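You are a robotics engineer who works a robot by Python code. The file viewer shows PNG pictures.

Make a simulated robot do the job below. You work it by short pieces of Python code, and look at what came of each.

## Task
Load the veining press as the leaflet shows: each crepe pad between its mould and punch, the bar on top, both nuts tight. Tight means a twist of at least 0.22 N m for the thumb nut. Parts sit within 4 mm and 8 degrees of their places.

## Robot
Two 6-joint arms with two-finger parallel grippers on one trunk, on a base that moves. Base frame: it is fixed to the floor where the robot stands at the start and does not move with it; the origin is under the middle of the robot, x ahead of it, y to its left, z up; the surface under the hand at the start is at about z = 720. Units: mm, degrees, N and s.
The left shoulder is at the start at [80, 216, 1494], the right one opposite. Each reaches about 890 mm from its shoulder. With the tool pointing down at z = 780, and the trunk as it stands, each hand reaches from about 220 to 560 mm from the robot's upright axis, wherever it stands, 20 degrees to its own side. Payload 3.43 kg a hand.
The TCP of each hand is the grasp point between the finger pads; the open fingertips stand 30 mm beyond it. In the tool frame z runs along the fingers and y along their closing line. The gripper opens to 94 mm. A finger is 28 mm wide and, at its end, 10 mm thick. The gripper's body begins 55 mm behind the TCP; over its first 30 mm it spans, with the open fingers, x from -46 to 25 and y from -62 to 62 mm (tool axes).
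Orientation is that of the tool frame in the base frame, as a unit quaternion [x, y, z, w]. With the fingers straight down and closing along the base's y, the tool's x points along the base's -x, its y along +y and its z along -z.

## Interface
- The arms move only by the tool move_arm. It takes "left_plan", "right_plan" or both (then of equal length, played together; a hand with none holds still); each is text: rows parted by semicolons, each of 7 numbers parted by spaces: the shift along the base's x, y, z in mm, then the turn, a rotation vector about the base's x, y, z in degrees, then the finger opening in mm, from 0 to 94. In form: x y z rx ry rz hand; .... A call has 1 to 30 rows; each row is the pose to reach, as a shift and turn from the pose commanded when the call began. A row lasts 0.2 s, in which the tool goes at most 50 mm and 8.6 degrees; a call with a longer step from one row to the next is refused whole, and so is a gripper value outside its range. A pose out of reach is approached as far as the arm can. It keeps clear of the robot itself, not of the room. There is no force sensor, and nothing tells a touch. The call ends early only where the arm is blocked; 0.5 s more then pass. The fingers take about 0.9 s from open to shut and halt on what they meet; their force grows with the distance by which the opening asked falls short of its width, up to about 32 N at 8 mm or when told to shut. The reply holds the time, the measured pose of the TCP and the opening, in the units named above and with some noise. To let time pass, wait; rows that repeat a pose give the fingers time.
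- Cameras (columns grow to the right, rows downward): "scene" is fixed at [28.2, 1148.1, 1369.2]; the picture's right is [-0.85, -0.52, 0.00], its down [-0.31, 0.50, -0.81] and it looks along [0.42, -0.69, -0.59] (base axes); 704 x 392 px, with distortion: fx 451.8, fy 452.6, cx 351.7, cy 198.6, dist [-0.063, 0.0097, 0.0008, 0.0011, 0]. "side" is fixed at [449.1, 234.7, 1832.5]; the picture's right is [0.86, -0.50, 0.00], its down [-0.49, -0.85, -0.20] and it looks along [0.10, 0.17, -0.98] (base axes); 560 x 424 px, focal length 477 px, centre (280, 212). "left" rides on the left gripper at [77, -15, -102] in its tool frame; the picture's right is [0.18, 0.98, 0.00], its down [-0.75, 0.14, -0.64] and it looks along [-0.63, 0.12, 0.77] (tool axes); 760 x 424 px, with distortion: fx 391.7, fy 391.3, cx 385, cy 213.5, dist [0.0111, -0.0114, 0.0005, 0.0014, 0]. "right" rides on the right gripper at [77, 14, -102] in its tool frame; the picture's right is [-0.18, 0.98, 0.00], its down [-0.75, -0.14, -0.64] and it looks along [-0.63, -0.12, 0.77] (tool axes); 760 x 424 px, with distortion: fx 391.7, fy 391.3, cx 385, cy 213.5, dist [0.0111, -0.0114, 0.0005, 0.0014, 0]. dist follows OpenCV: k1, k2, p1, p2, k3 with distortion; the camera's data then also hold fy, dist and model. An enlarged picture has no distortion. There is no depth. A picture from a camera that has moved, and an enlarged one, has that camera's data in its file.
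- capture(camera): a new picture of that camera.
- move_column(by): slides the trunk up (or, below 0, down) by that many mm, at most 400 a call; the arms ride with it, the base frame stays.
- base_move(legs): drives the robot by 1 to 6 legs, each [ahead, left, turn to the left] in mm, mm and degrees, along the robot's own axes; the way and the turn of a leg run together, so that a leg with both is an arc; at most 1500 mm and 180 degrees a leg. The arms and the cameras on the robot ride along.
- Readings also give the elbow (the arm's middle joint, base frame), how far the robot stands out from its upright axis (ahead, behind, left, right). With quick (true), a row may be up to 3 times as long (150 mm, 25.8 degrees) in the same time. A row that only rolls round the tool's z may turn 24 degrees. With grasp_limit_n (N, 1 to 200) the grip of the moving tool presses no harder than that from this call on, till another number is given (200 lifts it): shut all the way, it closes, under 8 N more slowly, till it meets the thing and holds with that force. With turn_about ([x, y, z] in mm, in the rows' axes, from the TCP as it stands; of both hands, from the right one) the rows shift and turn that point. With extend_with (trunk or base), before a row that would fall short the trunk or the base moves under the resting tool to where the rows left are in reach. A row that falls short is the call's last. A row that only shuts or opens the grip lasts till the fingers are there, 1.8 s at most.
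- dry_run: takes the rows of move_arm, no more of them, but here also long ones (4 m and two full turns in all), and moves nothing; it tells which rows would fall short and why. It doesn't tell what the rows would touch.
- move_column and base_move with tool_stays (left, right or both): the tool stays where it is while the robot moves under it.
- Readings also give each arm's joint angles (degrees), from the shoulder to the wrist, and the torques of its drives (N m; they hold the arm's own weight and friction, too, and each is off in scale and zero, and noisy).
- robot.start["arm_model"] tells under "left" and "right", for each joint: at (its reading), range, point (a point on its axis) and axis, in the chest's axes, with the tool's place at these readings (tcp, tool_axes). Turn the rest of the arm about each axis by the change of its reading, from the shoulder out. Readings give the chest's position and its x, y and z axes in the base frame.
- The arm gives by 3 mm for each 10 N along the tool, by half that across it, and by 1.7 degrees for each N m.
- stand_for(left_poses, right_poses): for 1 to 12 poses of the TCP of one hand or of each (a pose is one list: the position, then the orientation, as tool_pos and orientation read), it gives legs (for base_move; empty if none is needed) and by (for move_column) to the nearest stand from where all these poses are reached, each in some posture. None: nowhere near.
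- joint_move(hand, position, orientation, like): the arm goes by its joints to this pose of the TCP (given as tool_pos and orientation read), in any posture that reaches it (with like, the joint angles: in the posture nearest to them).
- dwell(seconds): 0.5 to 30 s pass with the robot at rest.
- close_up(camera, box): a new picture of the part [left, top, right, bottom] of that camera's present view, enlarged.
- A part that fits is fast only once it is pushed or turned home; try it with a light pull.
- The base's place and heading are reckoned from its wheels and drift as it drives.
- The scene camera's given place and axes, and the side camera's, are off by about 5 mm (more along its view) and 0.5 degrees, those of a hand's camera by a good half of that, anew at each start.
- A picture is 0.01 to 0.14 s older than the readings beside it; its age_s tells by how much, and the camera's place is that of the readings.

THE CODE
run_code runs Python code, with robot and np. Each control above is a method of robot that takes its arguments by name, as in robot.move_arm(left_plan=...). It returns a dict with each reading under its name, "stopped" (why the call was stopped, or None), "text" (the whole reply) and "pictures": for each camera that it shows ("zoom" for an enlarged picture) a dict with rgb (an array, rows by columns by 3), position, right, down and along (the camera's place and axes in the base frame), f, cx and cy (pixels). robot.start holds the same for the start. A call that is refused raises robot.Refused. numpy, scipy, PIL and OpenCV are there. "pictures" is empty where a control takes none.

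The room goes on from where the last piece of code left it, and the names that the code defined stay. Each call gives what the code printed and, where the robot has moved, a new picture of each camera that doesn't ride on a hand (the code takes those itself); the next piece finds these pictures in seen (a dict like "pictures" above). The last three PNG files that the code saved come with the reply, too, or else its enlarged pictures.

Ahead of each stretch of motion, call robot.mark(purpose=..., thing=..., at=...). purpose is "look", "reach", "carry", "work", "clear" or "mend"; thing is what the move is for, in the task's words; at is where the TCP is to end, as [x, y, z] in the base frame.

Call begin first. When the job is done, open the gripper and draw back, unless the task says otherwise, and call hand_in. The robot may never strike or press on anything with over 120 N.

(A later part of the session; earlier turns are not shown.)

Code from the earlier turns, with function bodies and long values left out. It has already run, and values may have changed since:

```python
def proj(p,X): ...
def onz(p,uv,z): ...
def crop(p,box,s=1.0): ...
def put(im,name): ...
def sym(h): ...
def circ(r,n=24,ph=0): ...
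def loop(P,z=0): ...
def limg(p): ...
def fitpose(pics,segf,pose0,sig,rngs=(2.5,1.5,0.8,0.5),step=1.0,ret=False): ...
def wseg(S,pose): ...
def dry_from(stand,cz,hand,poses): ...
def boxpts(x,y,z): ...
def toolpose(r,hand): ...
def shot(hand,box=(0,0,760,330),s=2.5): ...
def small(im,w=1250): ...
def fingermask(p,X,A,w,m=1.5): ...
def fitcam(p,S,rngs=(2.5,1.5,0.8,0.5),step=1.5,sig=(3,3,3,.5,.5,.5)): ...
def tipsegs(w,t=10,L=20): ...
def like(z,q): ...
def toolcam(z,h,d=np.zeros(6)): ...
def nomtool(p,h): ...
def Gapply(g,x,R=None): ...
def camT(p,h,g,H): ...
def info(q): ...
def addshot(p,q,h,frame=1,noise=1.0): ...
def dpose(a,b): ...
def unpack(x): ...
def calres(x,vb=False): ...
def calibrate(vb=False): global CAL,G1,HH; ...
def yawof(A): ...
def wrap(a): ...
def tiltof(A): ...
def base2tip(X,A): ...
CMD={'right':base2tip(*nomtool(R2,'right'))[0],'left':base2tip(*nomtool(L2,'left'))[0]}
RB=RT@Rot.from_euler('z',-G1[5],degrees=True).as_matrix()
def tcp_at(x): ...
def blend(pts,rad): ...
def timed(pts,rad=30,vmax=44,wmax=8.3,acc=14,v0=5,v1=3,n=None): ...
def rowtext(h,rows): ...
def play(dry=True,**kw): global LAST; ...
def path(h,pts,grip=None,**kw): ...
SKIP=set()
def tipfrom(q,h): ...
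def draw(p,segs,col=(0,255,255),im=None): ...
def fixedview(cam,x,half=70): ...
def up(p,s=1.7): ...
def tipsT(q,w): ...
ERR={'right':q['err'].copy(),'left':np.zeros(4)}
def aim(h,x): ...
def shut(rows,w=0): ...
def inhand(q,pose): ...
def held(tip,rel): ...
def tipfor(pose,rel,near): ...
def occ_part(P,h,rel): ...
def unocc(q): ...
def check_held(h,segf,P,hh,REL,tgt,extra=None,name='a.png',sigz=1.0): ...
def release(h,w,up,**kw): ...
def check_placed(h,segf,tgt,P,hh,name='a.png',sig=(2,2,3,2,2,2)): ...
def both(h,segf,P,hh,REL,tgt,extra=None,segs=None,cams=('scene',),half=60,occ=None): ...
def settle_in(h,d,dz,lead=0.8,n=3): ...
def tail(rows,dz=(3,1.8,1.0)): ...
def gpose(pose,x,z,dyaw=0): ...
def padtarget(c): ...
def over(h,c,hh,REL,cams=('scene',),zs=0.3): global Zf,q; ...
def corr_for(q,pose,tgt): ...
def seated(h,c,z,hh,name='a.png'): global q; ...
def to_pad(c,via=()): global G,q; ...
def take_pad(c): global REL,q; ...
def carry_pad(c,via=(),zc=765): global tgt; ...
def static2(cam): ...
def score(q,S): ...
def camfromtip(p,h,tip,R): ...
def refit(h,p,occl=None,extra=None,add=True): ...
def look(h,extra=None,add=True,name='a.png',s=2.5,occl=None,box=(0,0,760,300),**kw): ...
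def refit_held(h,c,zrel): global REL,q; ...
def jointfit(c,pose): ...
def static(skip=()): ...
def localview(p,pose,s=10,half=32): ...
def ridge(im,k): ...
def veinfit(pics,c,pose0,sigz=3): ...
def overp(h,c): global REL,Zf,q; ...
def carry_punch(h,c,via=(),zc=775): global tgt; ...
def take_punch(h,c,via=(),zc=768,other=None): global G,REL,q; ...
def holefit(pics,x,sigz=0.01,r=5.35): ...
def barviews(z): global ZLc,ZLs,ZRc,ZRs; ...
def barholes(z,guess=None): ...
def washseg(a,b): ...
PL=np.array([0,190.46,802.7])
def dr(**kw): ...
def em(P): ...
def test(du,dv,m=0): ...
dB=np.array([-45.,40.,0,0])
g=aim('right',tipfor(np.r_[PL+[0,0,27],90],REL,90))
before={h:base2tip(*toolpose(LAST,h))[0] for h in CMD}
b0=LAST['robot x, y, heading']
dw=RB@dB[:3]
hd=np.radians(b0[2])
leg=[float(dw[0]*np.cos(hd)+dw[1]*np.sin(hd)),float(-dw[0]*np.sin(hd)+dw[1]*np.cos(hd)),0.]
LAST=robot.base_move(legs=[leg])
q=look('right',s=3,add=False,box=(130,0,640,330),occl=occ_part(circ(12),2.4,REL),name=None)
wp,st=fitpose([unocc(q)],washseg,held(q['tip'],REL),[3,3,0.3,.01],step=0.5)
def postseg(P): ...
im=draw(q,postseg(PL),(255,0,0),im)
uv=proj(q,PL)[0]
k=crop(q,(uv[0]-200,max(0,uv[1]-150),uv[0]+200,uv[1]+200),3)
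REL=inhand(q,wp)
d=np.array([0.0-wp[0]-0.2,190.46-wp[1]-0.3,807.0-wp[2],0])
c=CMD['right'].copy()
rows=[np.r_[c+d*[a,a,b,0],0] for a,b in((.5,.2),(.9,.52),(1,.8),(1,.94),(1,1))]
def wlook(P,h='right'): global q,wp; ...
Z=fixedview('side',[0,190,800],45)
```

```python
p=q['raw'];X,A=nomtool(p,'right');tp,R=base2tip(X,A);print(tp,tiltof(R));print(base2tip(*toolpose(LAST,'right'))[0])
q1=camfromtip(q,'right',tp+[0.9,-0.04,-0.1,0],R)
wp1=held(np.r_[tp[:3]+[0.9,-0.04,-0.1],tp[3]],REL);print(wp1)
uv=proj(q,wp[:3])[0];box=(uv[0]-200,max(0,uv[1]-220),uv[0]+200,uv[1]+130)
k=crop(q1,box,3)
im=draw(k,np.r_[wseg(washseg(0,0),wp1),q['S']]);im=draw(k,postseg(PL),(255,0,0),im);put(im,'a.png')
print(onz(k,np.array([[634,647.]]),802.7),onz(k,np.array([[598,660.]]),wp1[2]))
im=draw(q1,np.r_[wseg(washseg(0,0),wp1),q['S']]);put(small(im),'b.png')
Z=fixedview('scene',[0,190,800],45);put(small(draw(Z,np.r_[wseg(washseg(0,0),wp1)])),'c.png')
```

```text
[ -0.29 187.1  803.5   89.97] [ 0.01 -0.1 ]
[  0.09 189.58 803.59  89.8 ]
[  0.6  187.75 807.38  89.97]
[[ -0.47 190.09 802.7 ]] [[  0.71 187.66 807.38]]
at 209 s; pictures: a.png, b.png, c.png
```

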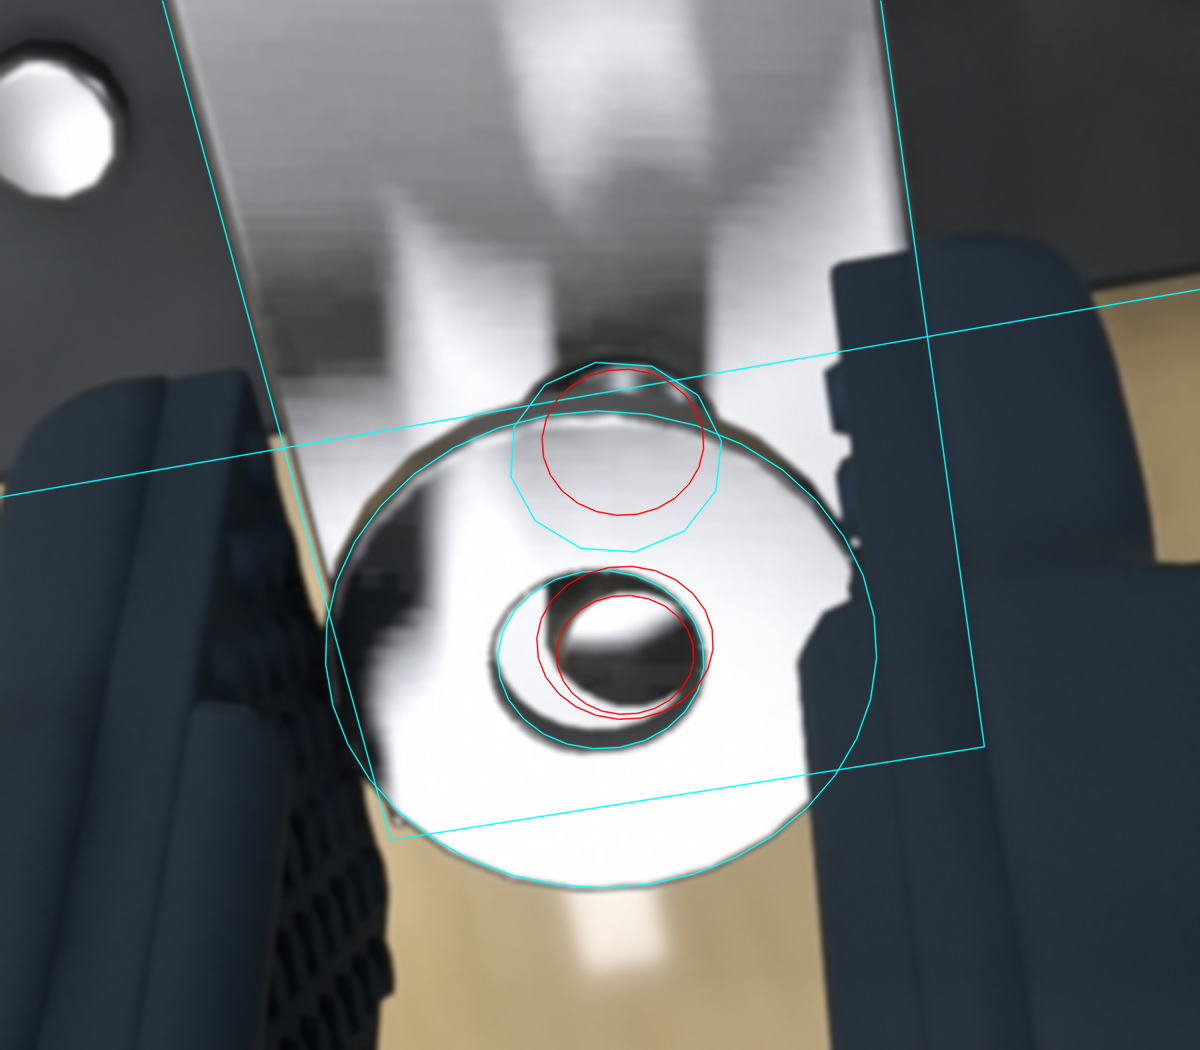

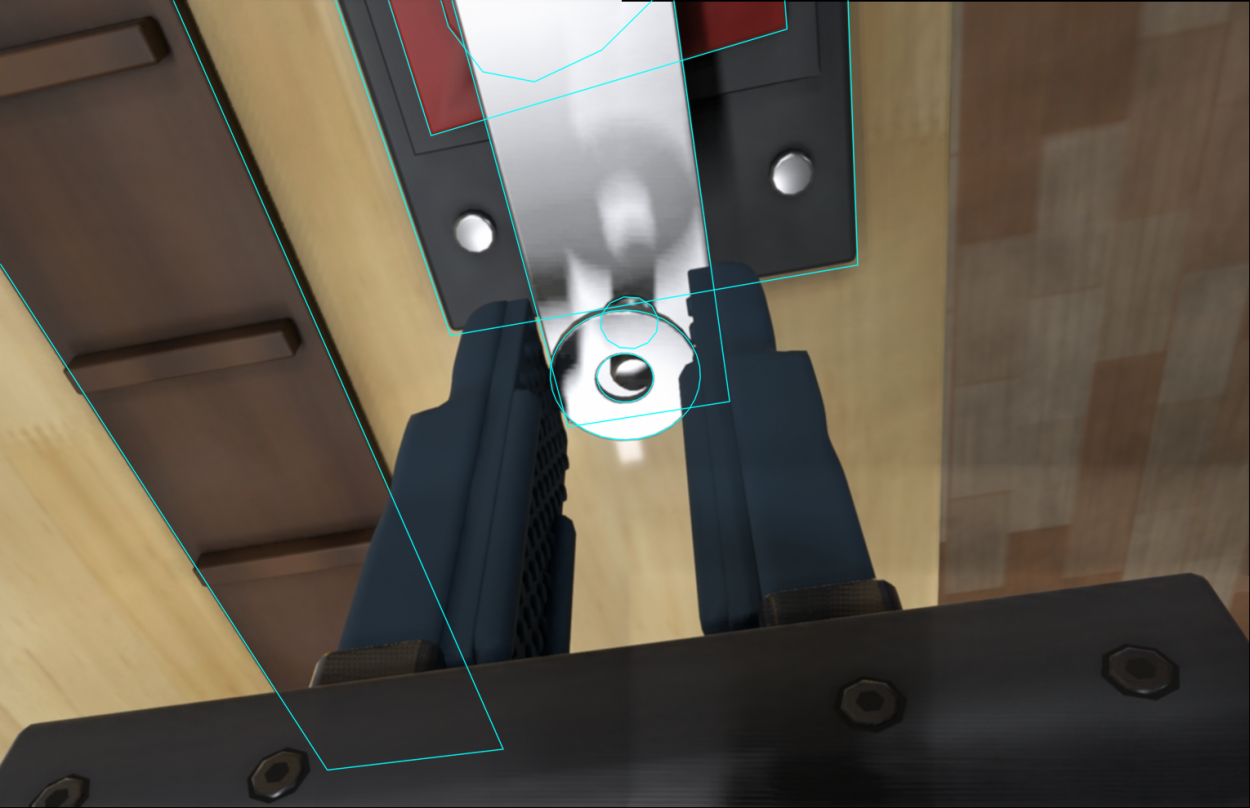

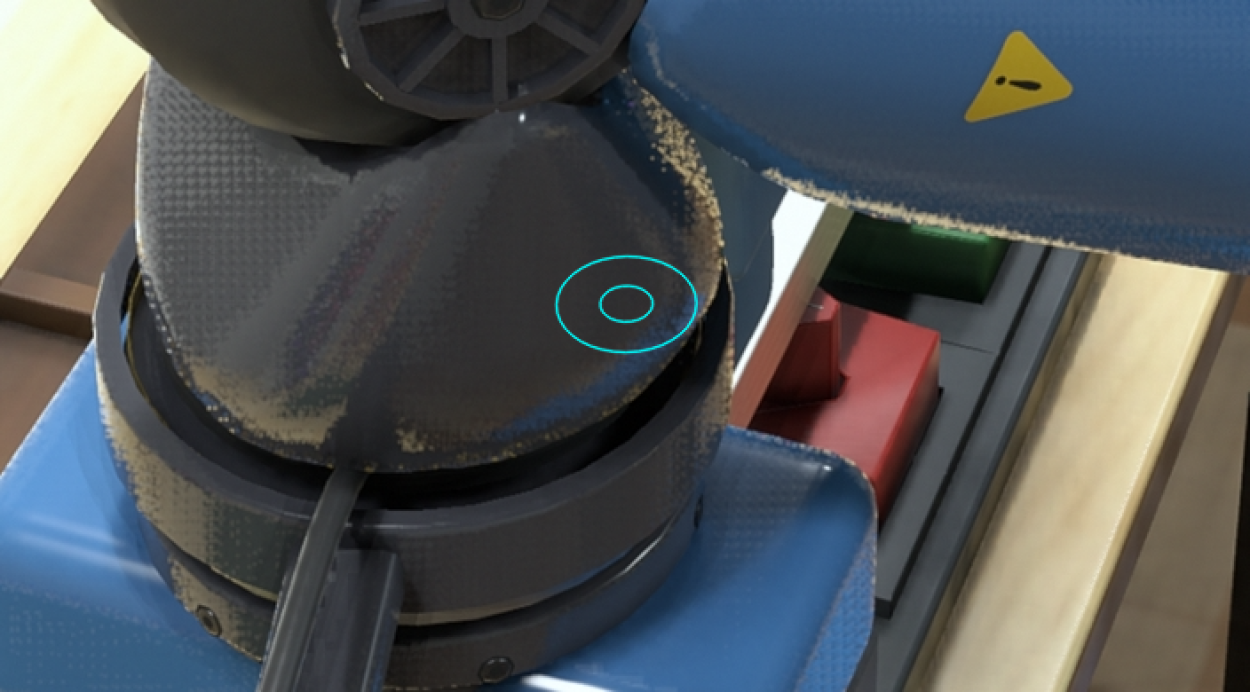

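```python
print(LAST['text'])
for i in range(4):
    r=robot.capture(camera='right');p=r['pictures']['right']
    X,A=nomtool(p,'right');print(base2tip(X,A)[0],tiltof(base2tip(X,A)[1]))
print(r['text'])
for i in range(2):
    r=robot.capture(camera='left');p=r['pictures']['left']
    X,A=nomtool(p,'left');print(base2tip(X,A)[0],base2tip(*toolpose(LAST,'left'))[0])
```

```text
time: 208.7
left_tool_pos: [257.8, 848.9, 883.2]
left_orientation: [0.623, 0.782, 0.005, 0.0]
left_grip_width: 65.9
left_joint angles: [34.0, -4.9, 0.0, 120.5, 0.0, -115.0, -128.2]
left_joint torques: [0.63, 5.11, 0.14, 10.04, -0.03, 0.0, -0.03]
left_elbow: [67.4, 611.9, 986.4]
right_tool_pos: [360.4, 656.8, 839.5]
right_orientation: [0.782, -0.623, -0.001, 0.0]
right_grip_width: 23.3
right_joint angles: [-52.5, 22.2, 0.0, 77.5, 0.0, -99.6, -33.4]
right_joint torques: [-0.91, 16.32, 0.09, 6.75, 0.13, 0.11, -0.14]
right_elbow: [250.3, 354.6, 1030.8]
right joints allow a turn about the tool's z of: [200.0, -130.0]
trunk travel left (down, up): [-680.0, 160.0]
robot x, y, heading: [48.0, 379.9, 17.0]
stands out: [432.0, 408.0, 493.0, 364.0]
chest position: [49.3, 378.2, 1348.2]
chest axes: [[0.9562, 0.2927, -0.0003], [-0.2927, 0.9562, 0.0], [0.0003, 0.0, 1.0]]
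[ -0.29 187.1  803.5   89.97] [ 0.01 -0.1 ]
[ -0.29 187.1  803.5   89.97] [ 0.01 -0.1 ]
[ -0.29 187.1  803.5   89.97] [ 0.01 -0.1 ]
[ -0.29 187.1  803.5   89.97] [ 0.01 -0.1 ]
taken
[-55.25 398.46 847.03 -90.26] [-56.08 400.16 846.85 -90.2 ]
[-55.25 398.46 847.03 -90.26] [-56.08 400.16 846.85 -90.2 ]
at 209 s; pictures: none, as the robot has not moved
```

```python
c=CMD['right'].copy();d=np.array([-1.1,2.4,-1.6,0])
play(right=[np.r_[c+d*[.7,.7,.3,0],0],np.r_[c+d,0]])
def rlook(h='right',s=3,box=(130,0,640,330),bias=(0,0,0)):
    """camera pose from the picture's own data (no landmark fit)"""
    p=shot(h,box,s);X,A=nomtool(p,h);tp,R=base2tip(X,A);tp=tp+np.r_[bias,0]
    q=camT(p,h,G1,HH[h]);q=camfromtip(q,h,tp,R);q['tip'],q['R'],q['raw']=tp,R,p;q['S']=static(SKIP)
    q['mask']=fingermask(q,tp[:3]-R[:,2]*30,R,p['w']);limg(q);print('pic tip',tp,'pic-cmd',tp-CMD[h],'tilt',tiltof(R));return q
BIAS=np.array([1.35,0.35,-0.1])
def wlook(P,h='right'):
    global q,wp,k
    q=rlook(h,bias=BIAS)
    wp,st=fitpose([q],washseg,held(q['tip'],REL),[3,3,0.1,.01],step=0.5);print('washer',wp,st,'rel',inhand(q,wp))
    uv=proj(q,wp[:3])[0];k=crop(q,(uv[0]-200,max(0,uv[1]-220),uv[0]+200,uv[1]+130),3)
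    put(k['rgb'],'a.png')
    im=draw(k,np.r_[wseg(washseg(0,0),wp),q['S']]);im=draw(k,postseg(P),(255,0,0),im);put(im,'b.png')
wlook(PL)
```

```text
t 209.5 2 rows right cmd [ -1.21 194.08 802.34  90.  ] read-cmd [ 1.41 -1.85 -0.05 -0.2 ] w 23.3 chest 1348.2
pic tip [  0.6  191.58 801.54  89.86] pic-cmd [ 1.82 -2.5  -0.79 -0.14] tilt [-0.02 -0.08]
washer [  0.51 192.34 805.52  89.86] (43, 0.91, 0.08) rel [0.76 0.09 3.98 0.  ]
at 210 s; pictures: scene, side, a.png, b.png
```

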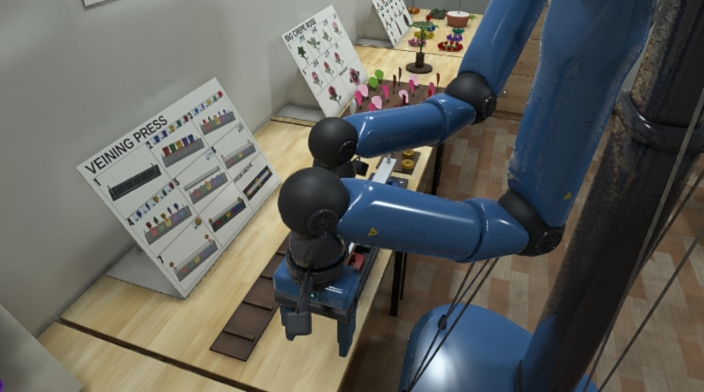

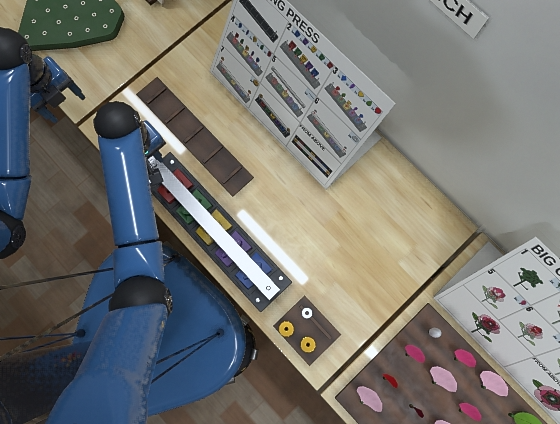

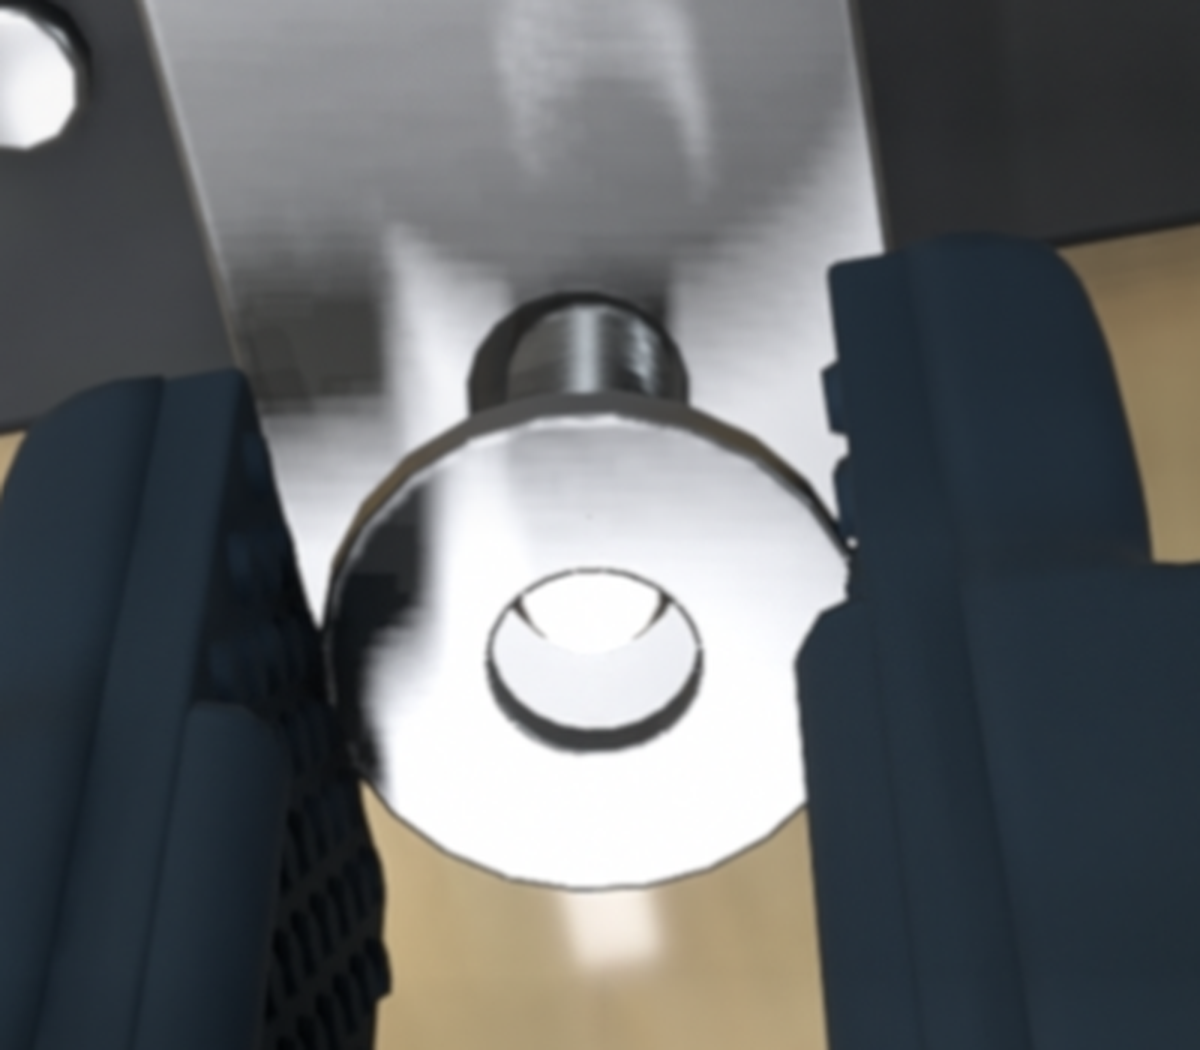

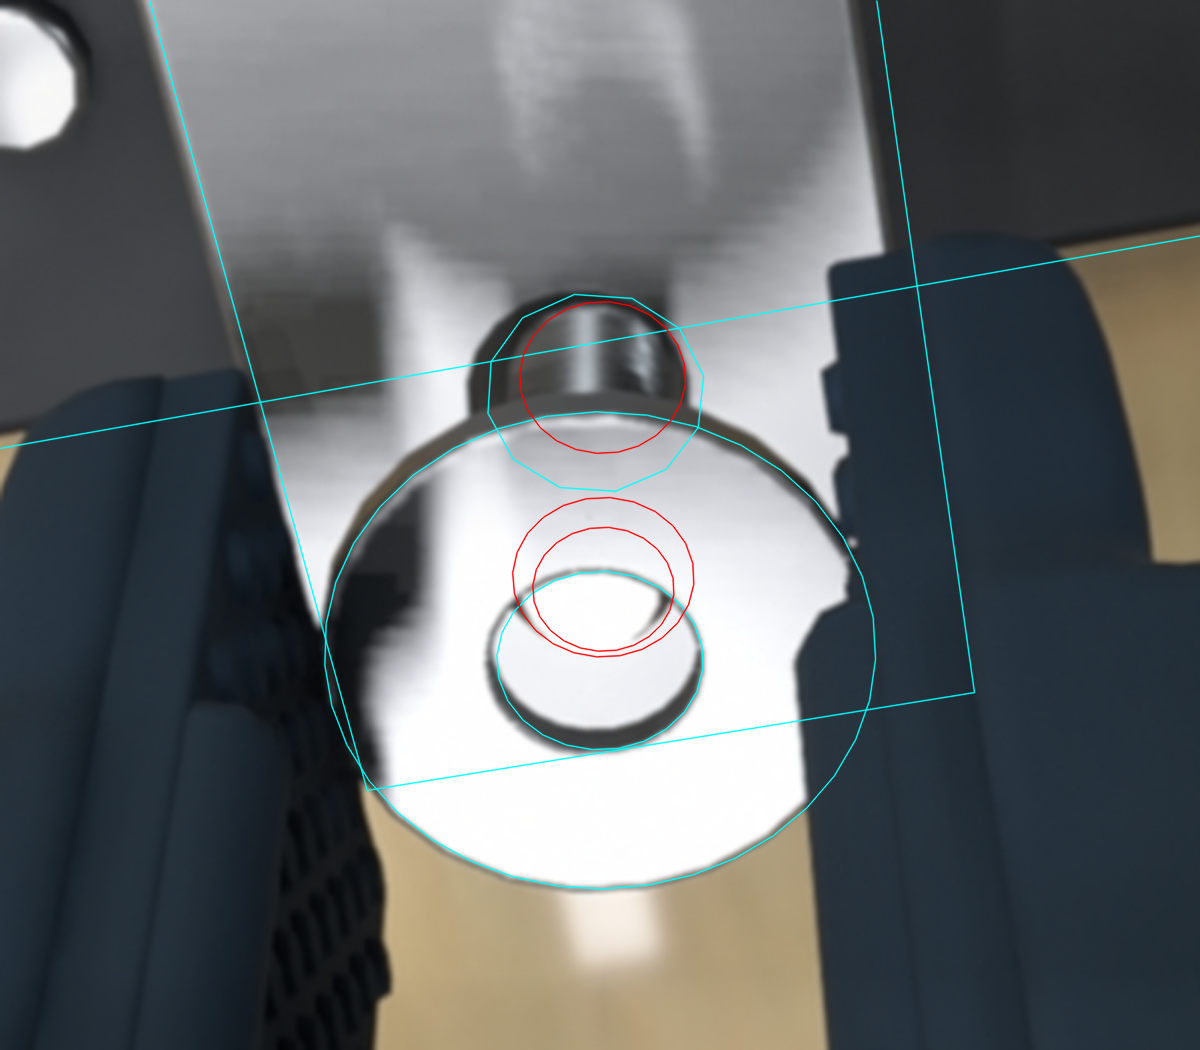

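```python
for i in range(3):
    LAST=robot.dwell(seconds=0.7);r=robot.capture(camera='right');X,A=nomtool(r['pictures']['right'],'right')
    print(LAST['time'],base2tip(*toolpose(LAST,'right'))[0],base2tip(X,A)[0],base2tip(*toolpose(LAST,'left'))[0],LAST['robot x, y, heading'],LAST['chest position'])
wlook(PL)
```

```text
210.2 [  0.39 192.18 801.78  89.8 ] [ -0.55 191.26 801.23  89.84] [-56.15 400.28 846.75 -90.2 ] [48.0, 379.9, 17.0] [49.1, 378.4, 1348.2]
210.9 [  0.49 192.16 801.88  89.8 ] [ -0.56 191.18 801.24  89.84] [-56.18 400.19 846.85 -90.2 ] [48.0, 379.9, 17.0] [49.1, 378.4, 1348.2]
211.6 [  0.39 192.18 801.88  89.8 ] [ -0.56 191.17 801.23  89.84] [-56.18 400.19 846.85 -90.2 ] [48.0, 379.9, 17.0] [49.1, 378.4, 1348.2]
pic tip [  0.79 191.52 801.13  89.84] pic-cmd [ 2.   -2.56 -1.2  -0.17] tilt [-0.02 -0.06]
washer [  0.72 192.28 805.11  89.84] (43, 0.88, 0.11) rel [0.76 0.07 3.98 0.  ]
at 212 s; pictures: scene, side, a.png, b.png
```

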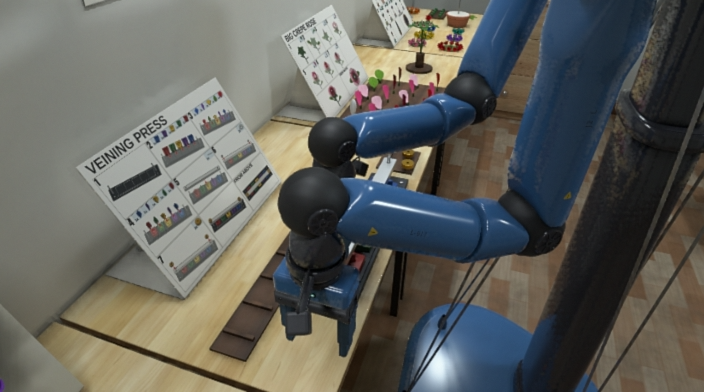

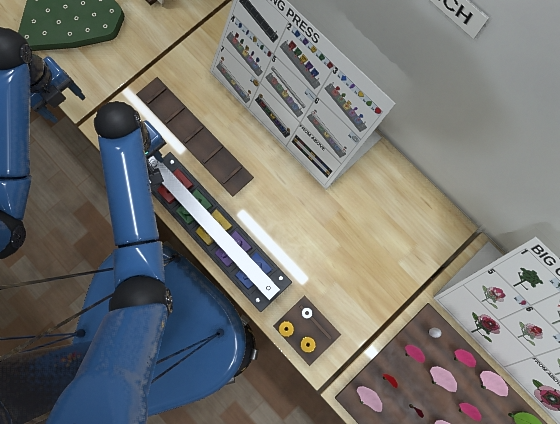

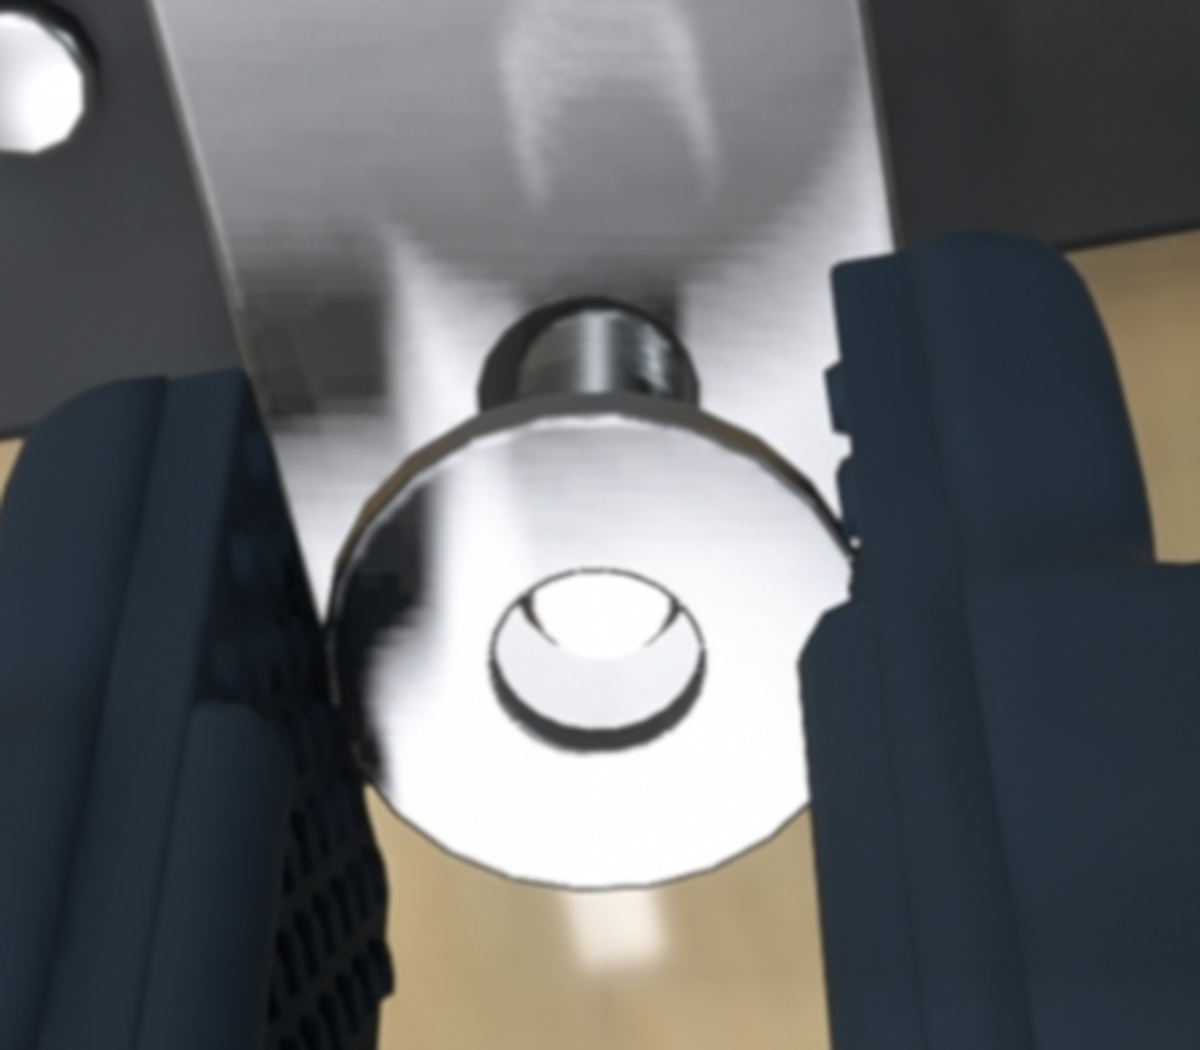

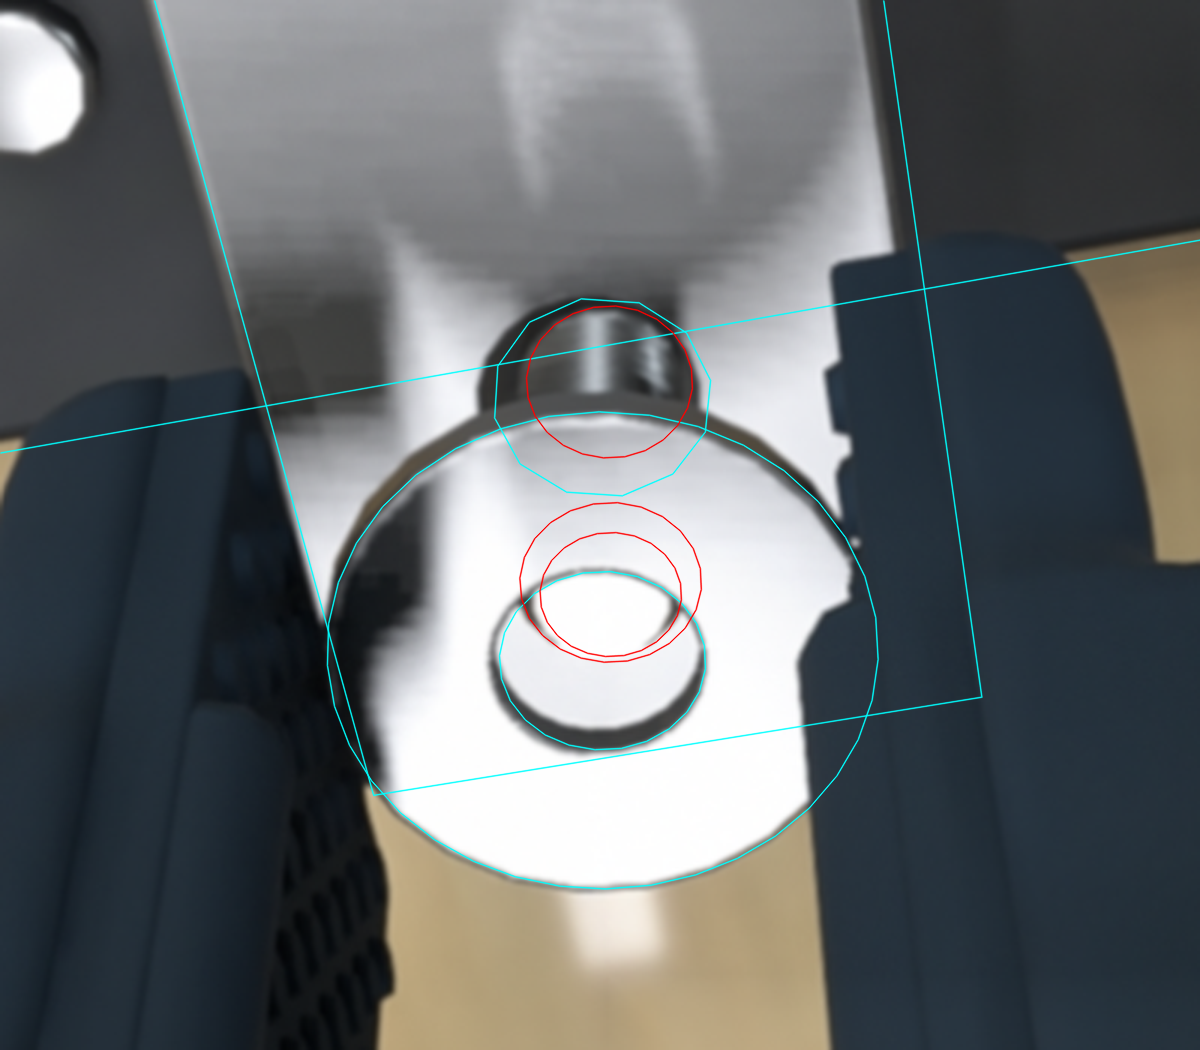

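```python
c=CMD['right'].copy();d=np.array([-0.3,-1.7,0,0])
play(right=[np.r_[c+d*.7,0],np.r_[c+d,0],np.r_[c+d-[0,0,0.8,0],0],np.r_[c+d-[0,0,1.7,0],0],np.r_[c+d-[0,0,2.6,0],0]])
BIAS=np.array([1.0,0.35,-0.1])
wlook(PL)
```

```text
t 212.8 5 rows right cmd [ -1.51 192.38 799.74  90.  ] read-cmd [-0.6  -1.35 -0.06 -0.2 ] w 23.3 chest 1348.2
pic tip [ -0.91 191.07 797.51  89.95] pic-cmd [ 0.6  -1.31 -2.22 -0.05] tilt [-0.03 -0.03]
washer [ -0.9  191.83 801.49  89.95] (43, 0.95, 0.08) rel [ 0.76 -0.01  3.98  0.  ]
at 213 s; pictures: scene, side, a.png, b.png
```

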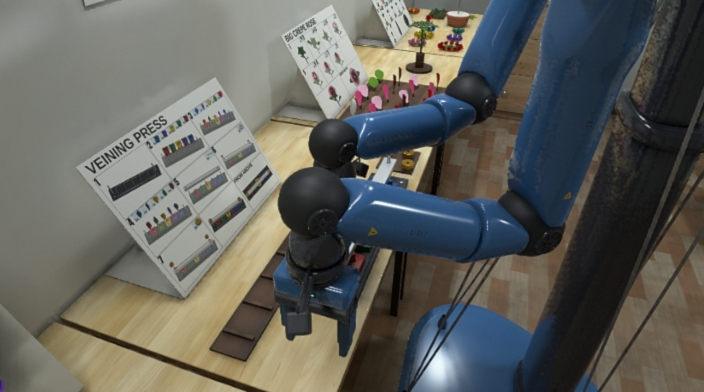

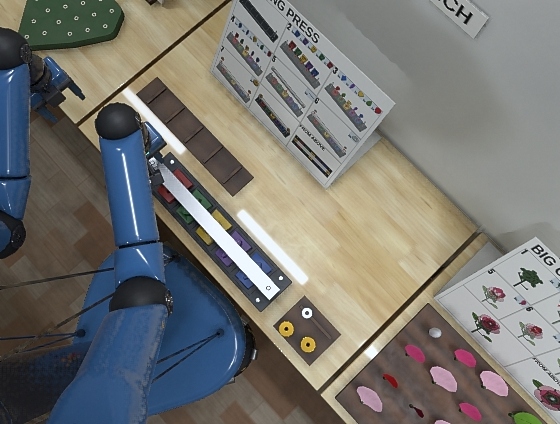

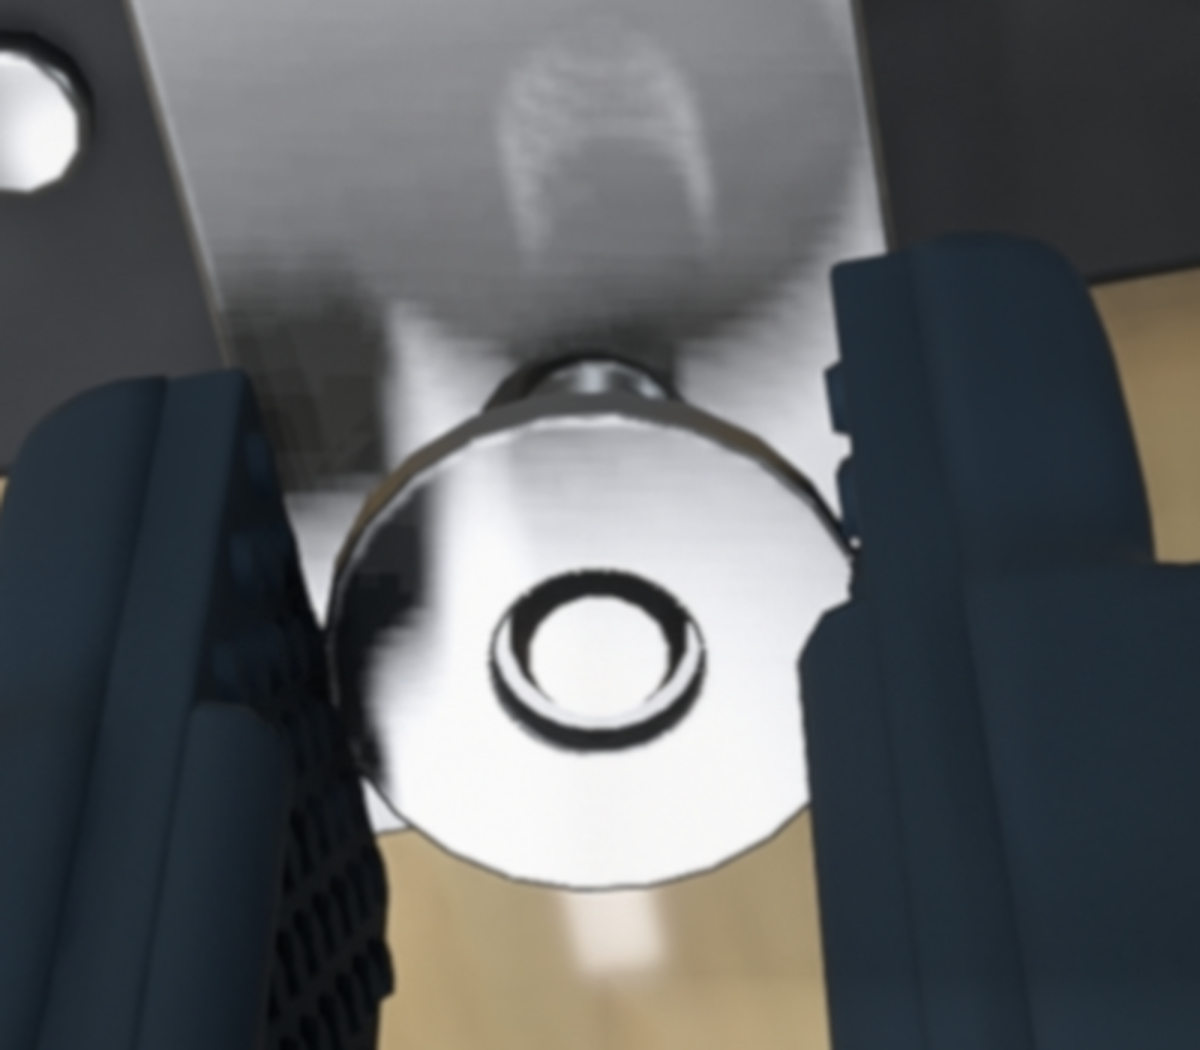

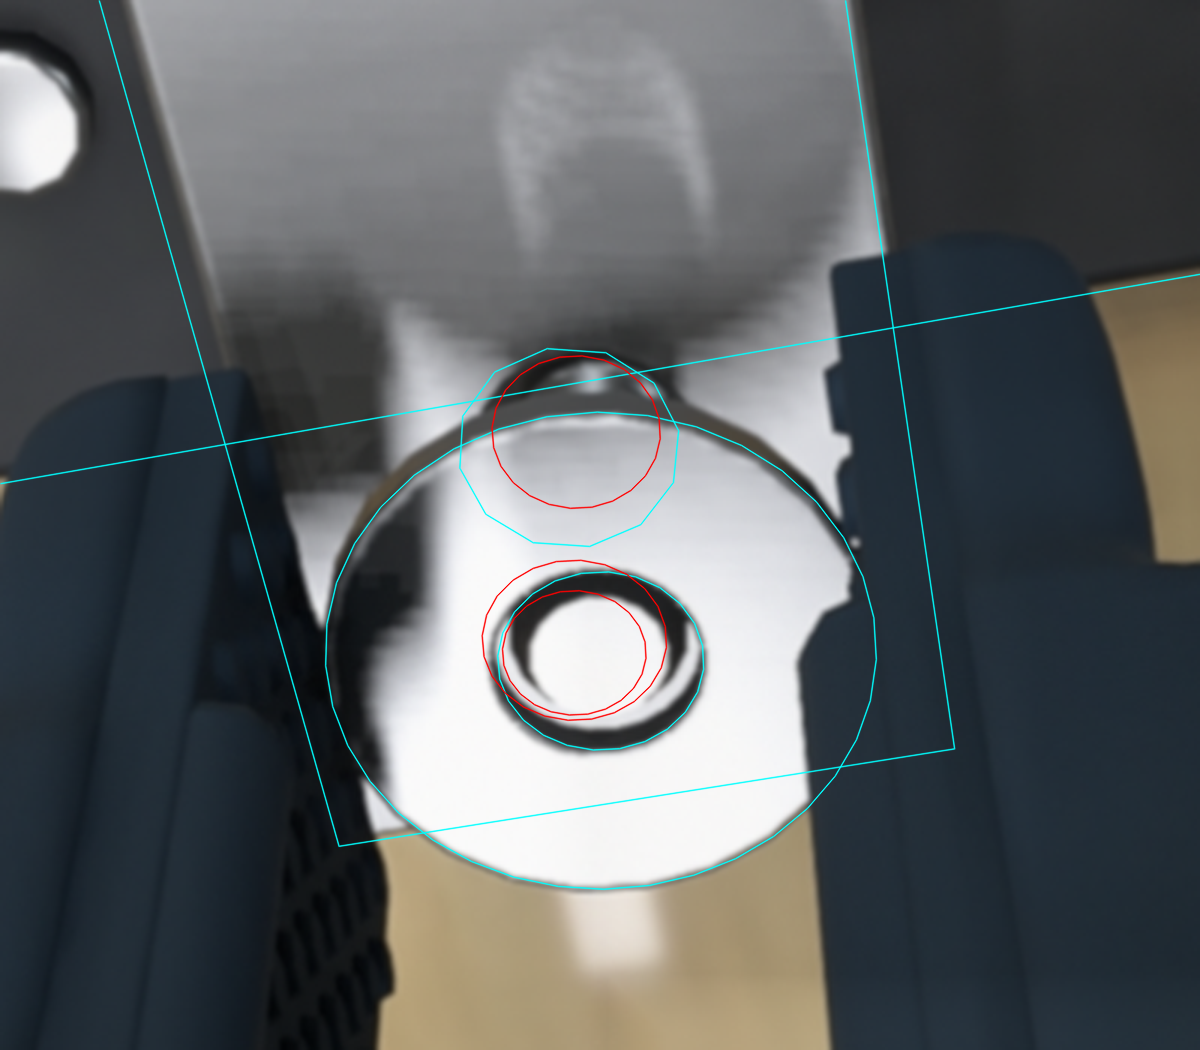

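```python
c=CMD['right'].copy()
play(right=[np.r_[c-[0,0,z,0],0] for z in (2,5,8.5,11.5,13.3,14.2)])
q=look('right',s=3,add=False,box=(130,0,640,330),occl=occ_part(circ(12),2.4,REL),name=None)
wp,st=fitpose([unocc(q)],washseg,held(q['tip'],REL),[3,3,0.3,.01],step=0.5);print('washer',wp,st,'rel',inhand(q,wp))
uv=proj(q,wp[:3])[0];k=crop(q,(uv[0]-200,max(0,uv[1]-220),uv[0]+200,uv[1]+130),3)
im=draw(k,np.r_[wseg(washseg(0,0),wp),q['S']]);im=draw(k,postseg(PL),(255,0,0),im);put(im,'b.png');put(k['rgb'],'a.png')
```

```text
t 214.3 6 rows right cmd [ -1.51 192.38 785.54  90.  ] read-cmd [-0.75 -3.08 -3.46 -0.2 ] w 23.3 chest 1348.2
  cands [(165, [0.3, -3.8, -0.2]), (152, [0.7, -2.4, -2.3]), (152, [0.7, -2.4, -2.3]), (149, [0.3, -1.8, -2.8]), (58, [0.7, -1.8, -3.0])]
right (518, 0.81, 0.04) tip [ -1.18 188.58 785.34  89.98] tilt [-0.01  0.6 ] true-cmd [ 0.34 -3.81 -0.19 -0.02]
washer [ -1.01 189.35 789.32  89.98] (37, 0.95, 0.11) rel [ 0.77 -0.16  3.98  0.  ]
at 214 s; pictures: scene, side, b.png, a.png
```

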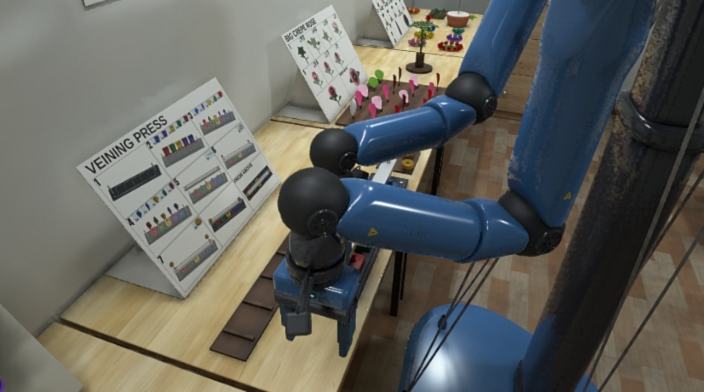

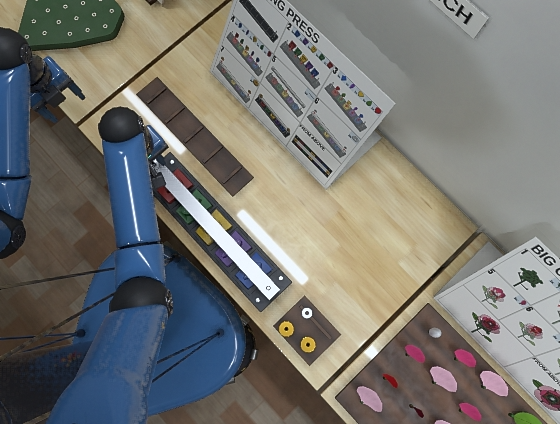

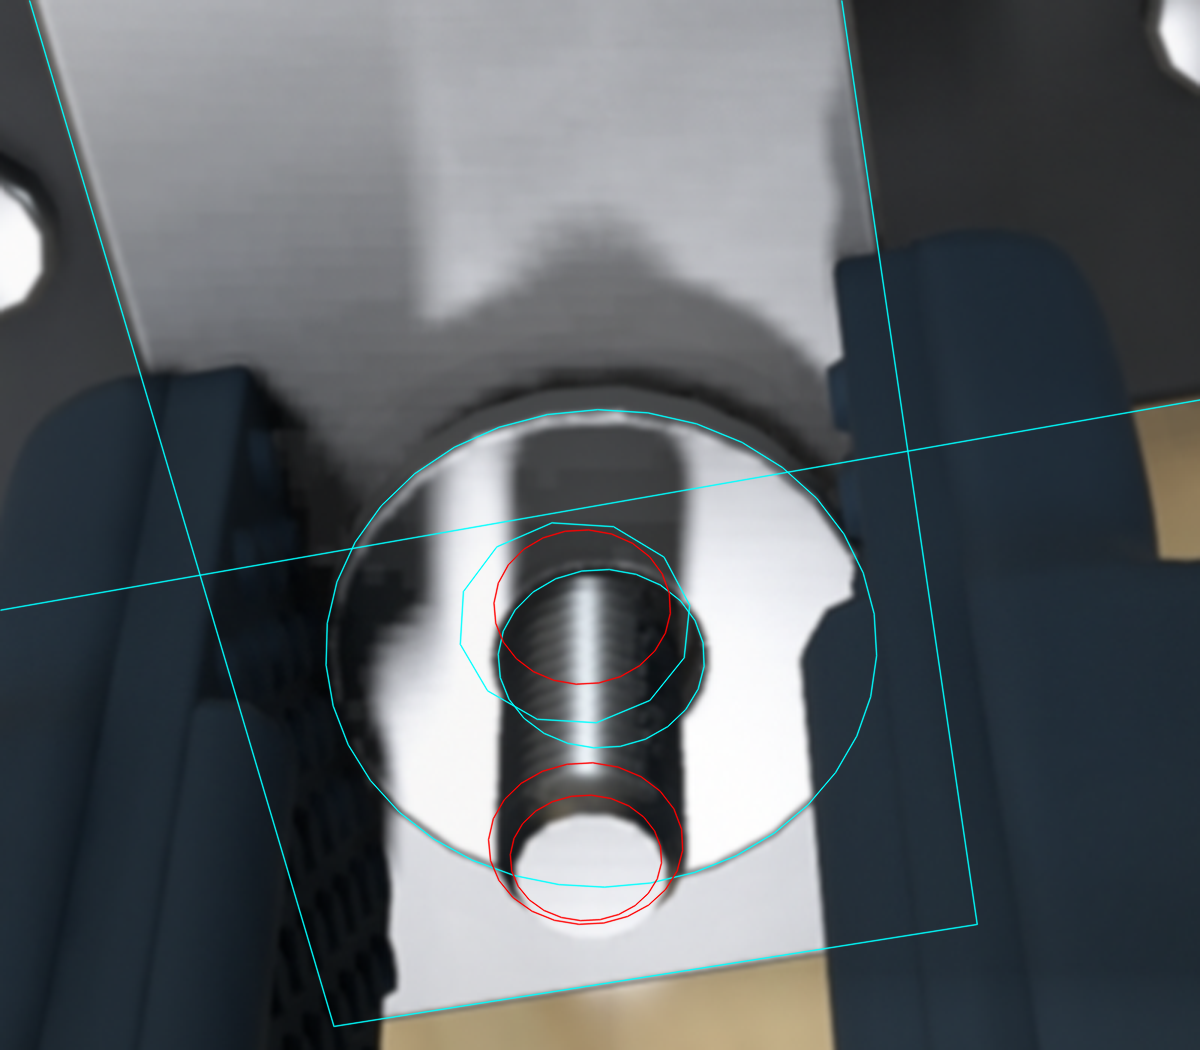

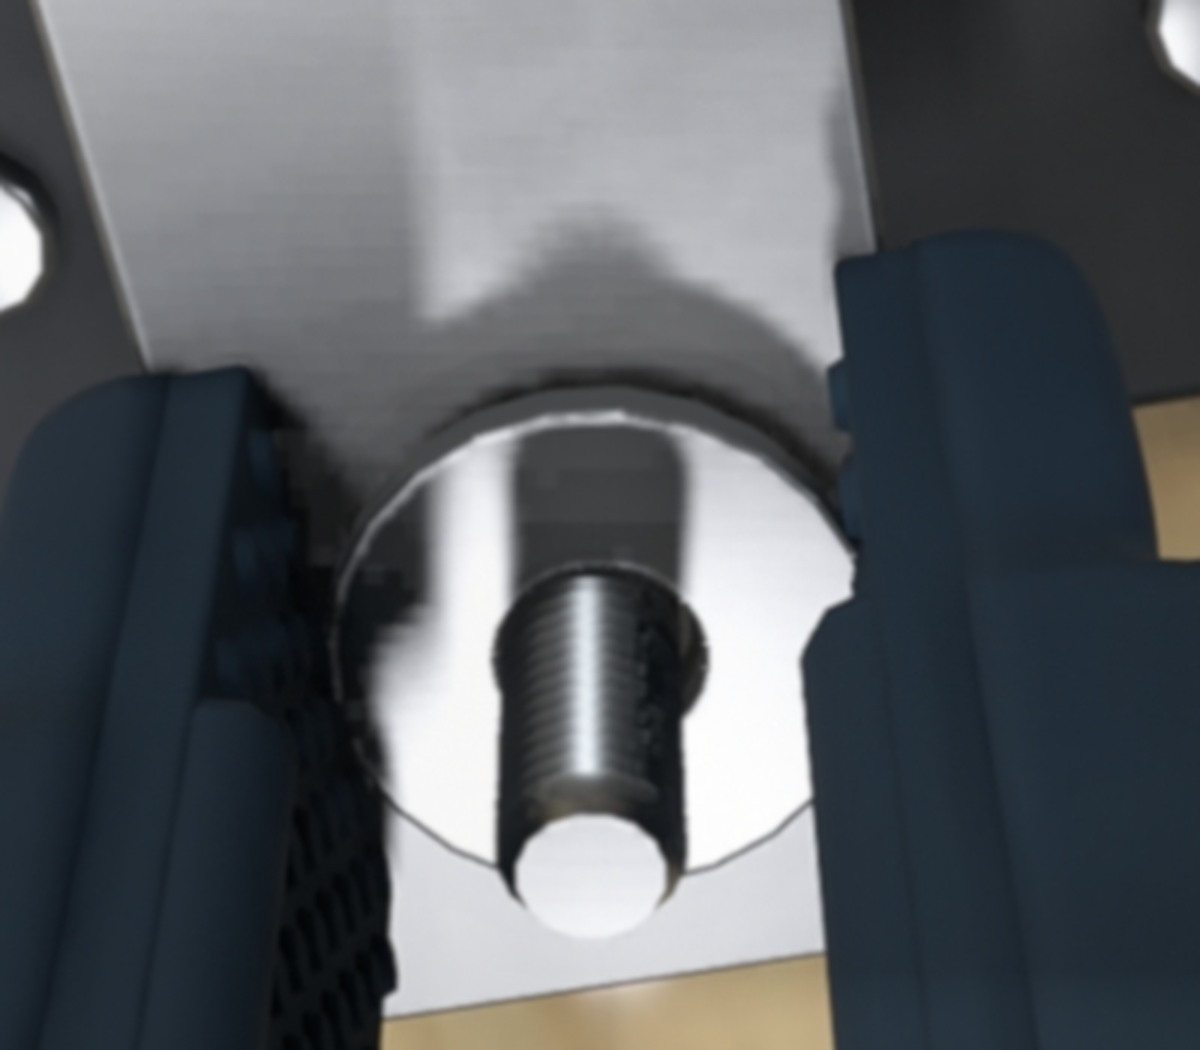

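```python
c=CMD['right'].copy()
robot.mark(purpose='clear',thing='first washer',at=tcp_at(c+[0,0,40,0]))
play(right=[np.r_[c,36]])
q=rlook('right');uv=proj(q,[0,190.4,785])[0];k=crop(q,(uv[0]-200,max(0,uv[1]-220),uv[0]+200,uv[1]+130),3);put(k['rgb'],'a.png')
```

```text
t 215.1 1 rows right cmd [ -1.51 192.38 785.54  90.  ] read-cmd [-0.67 -3.2  -3.26 -0.2 ] w 36.2 chest 1348.2
pic tip [ -1.48 190.55 782.53  89.83] pic-cmd [ 0.04 -1.83 -3.01 -0.17] tilt [-0.04 -0.14]
at 215 s; pictures: scene, side, a.png
```

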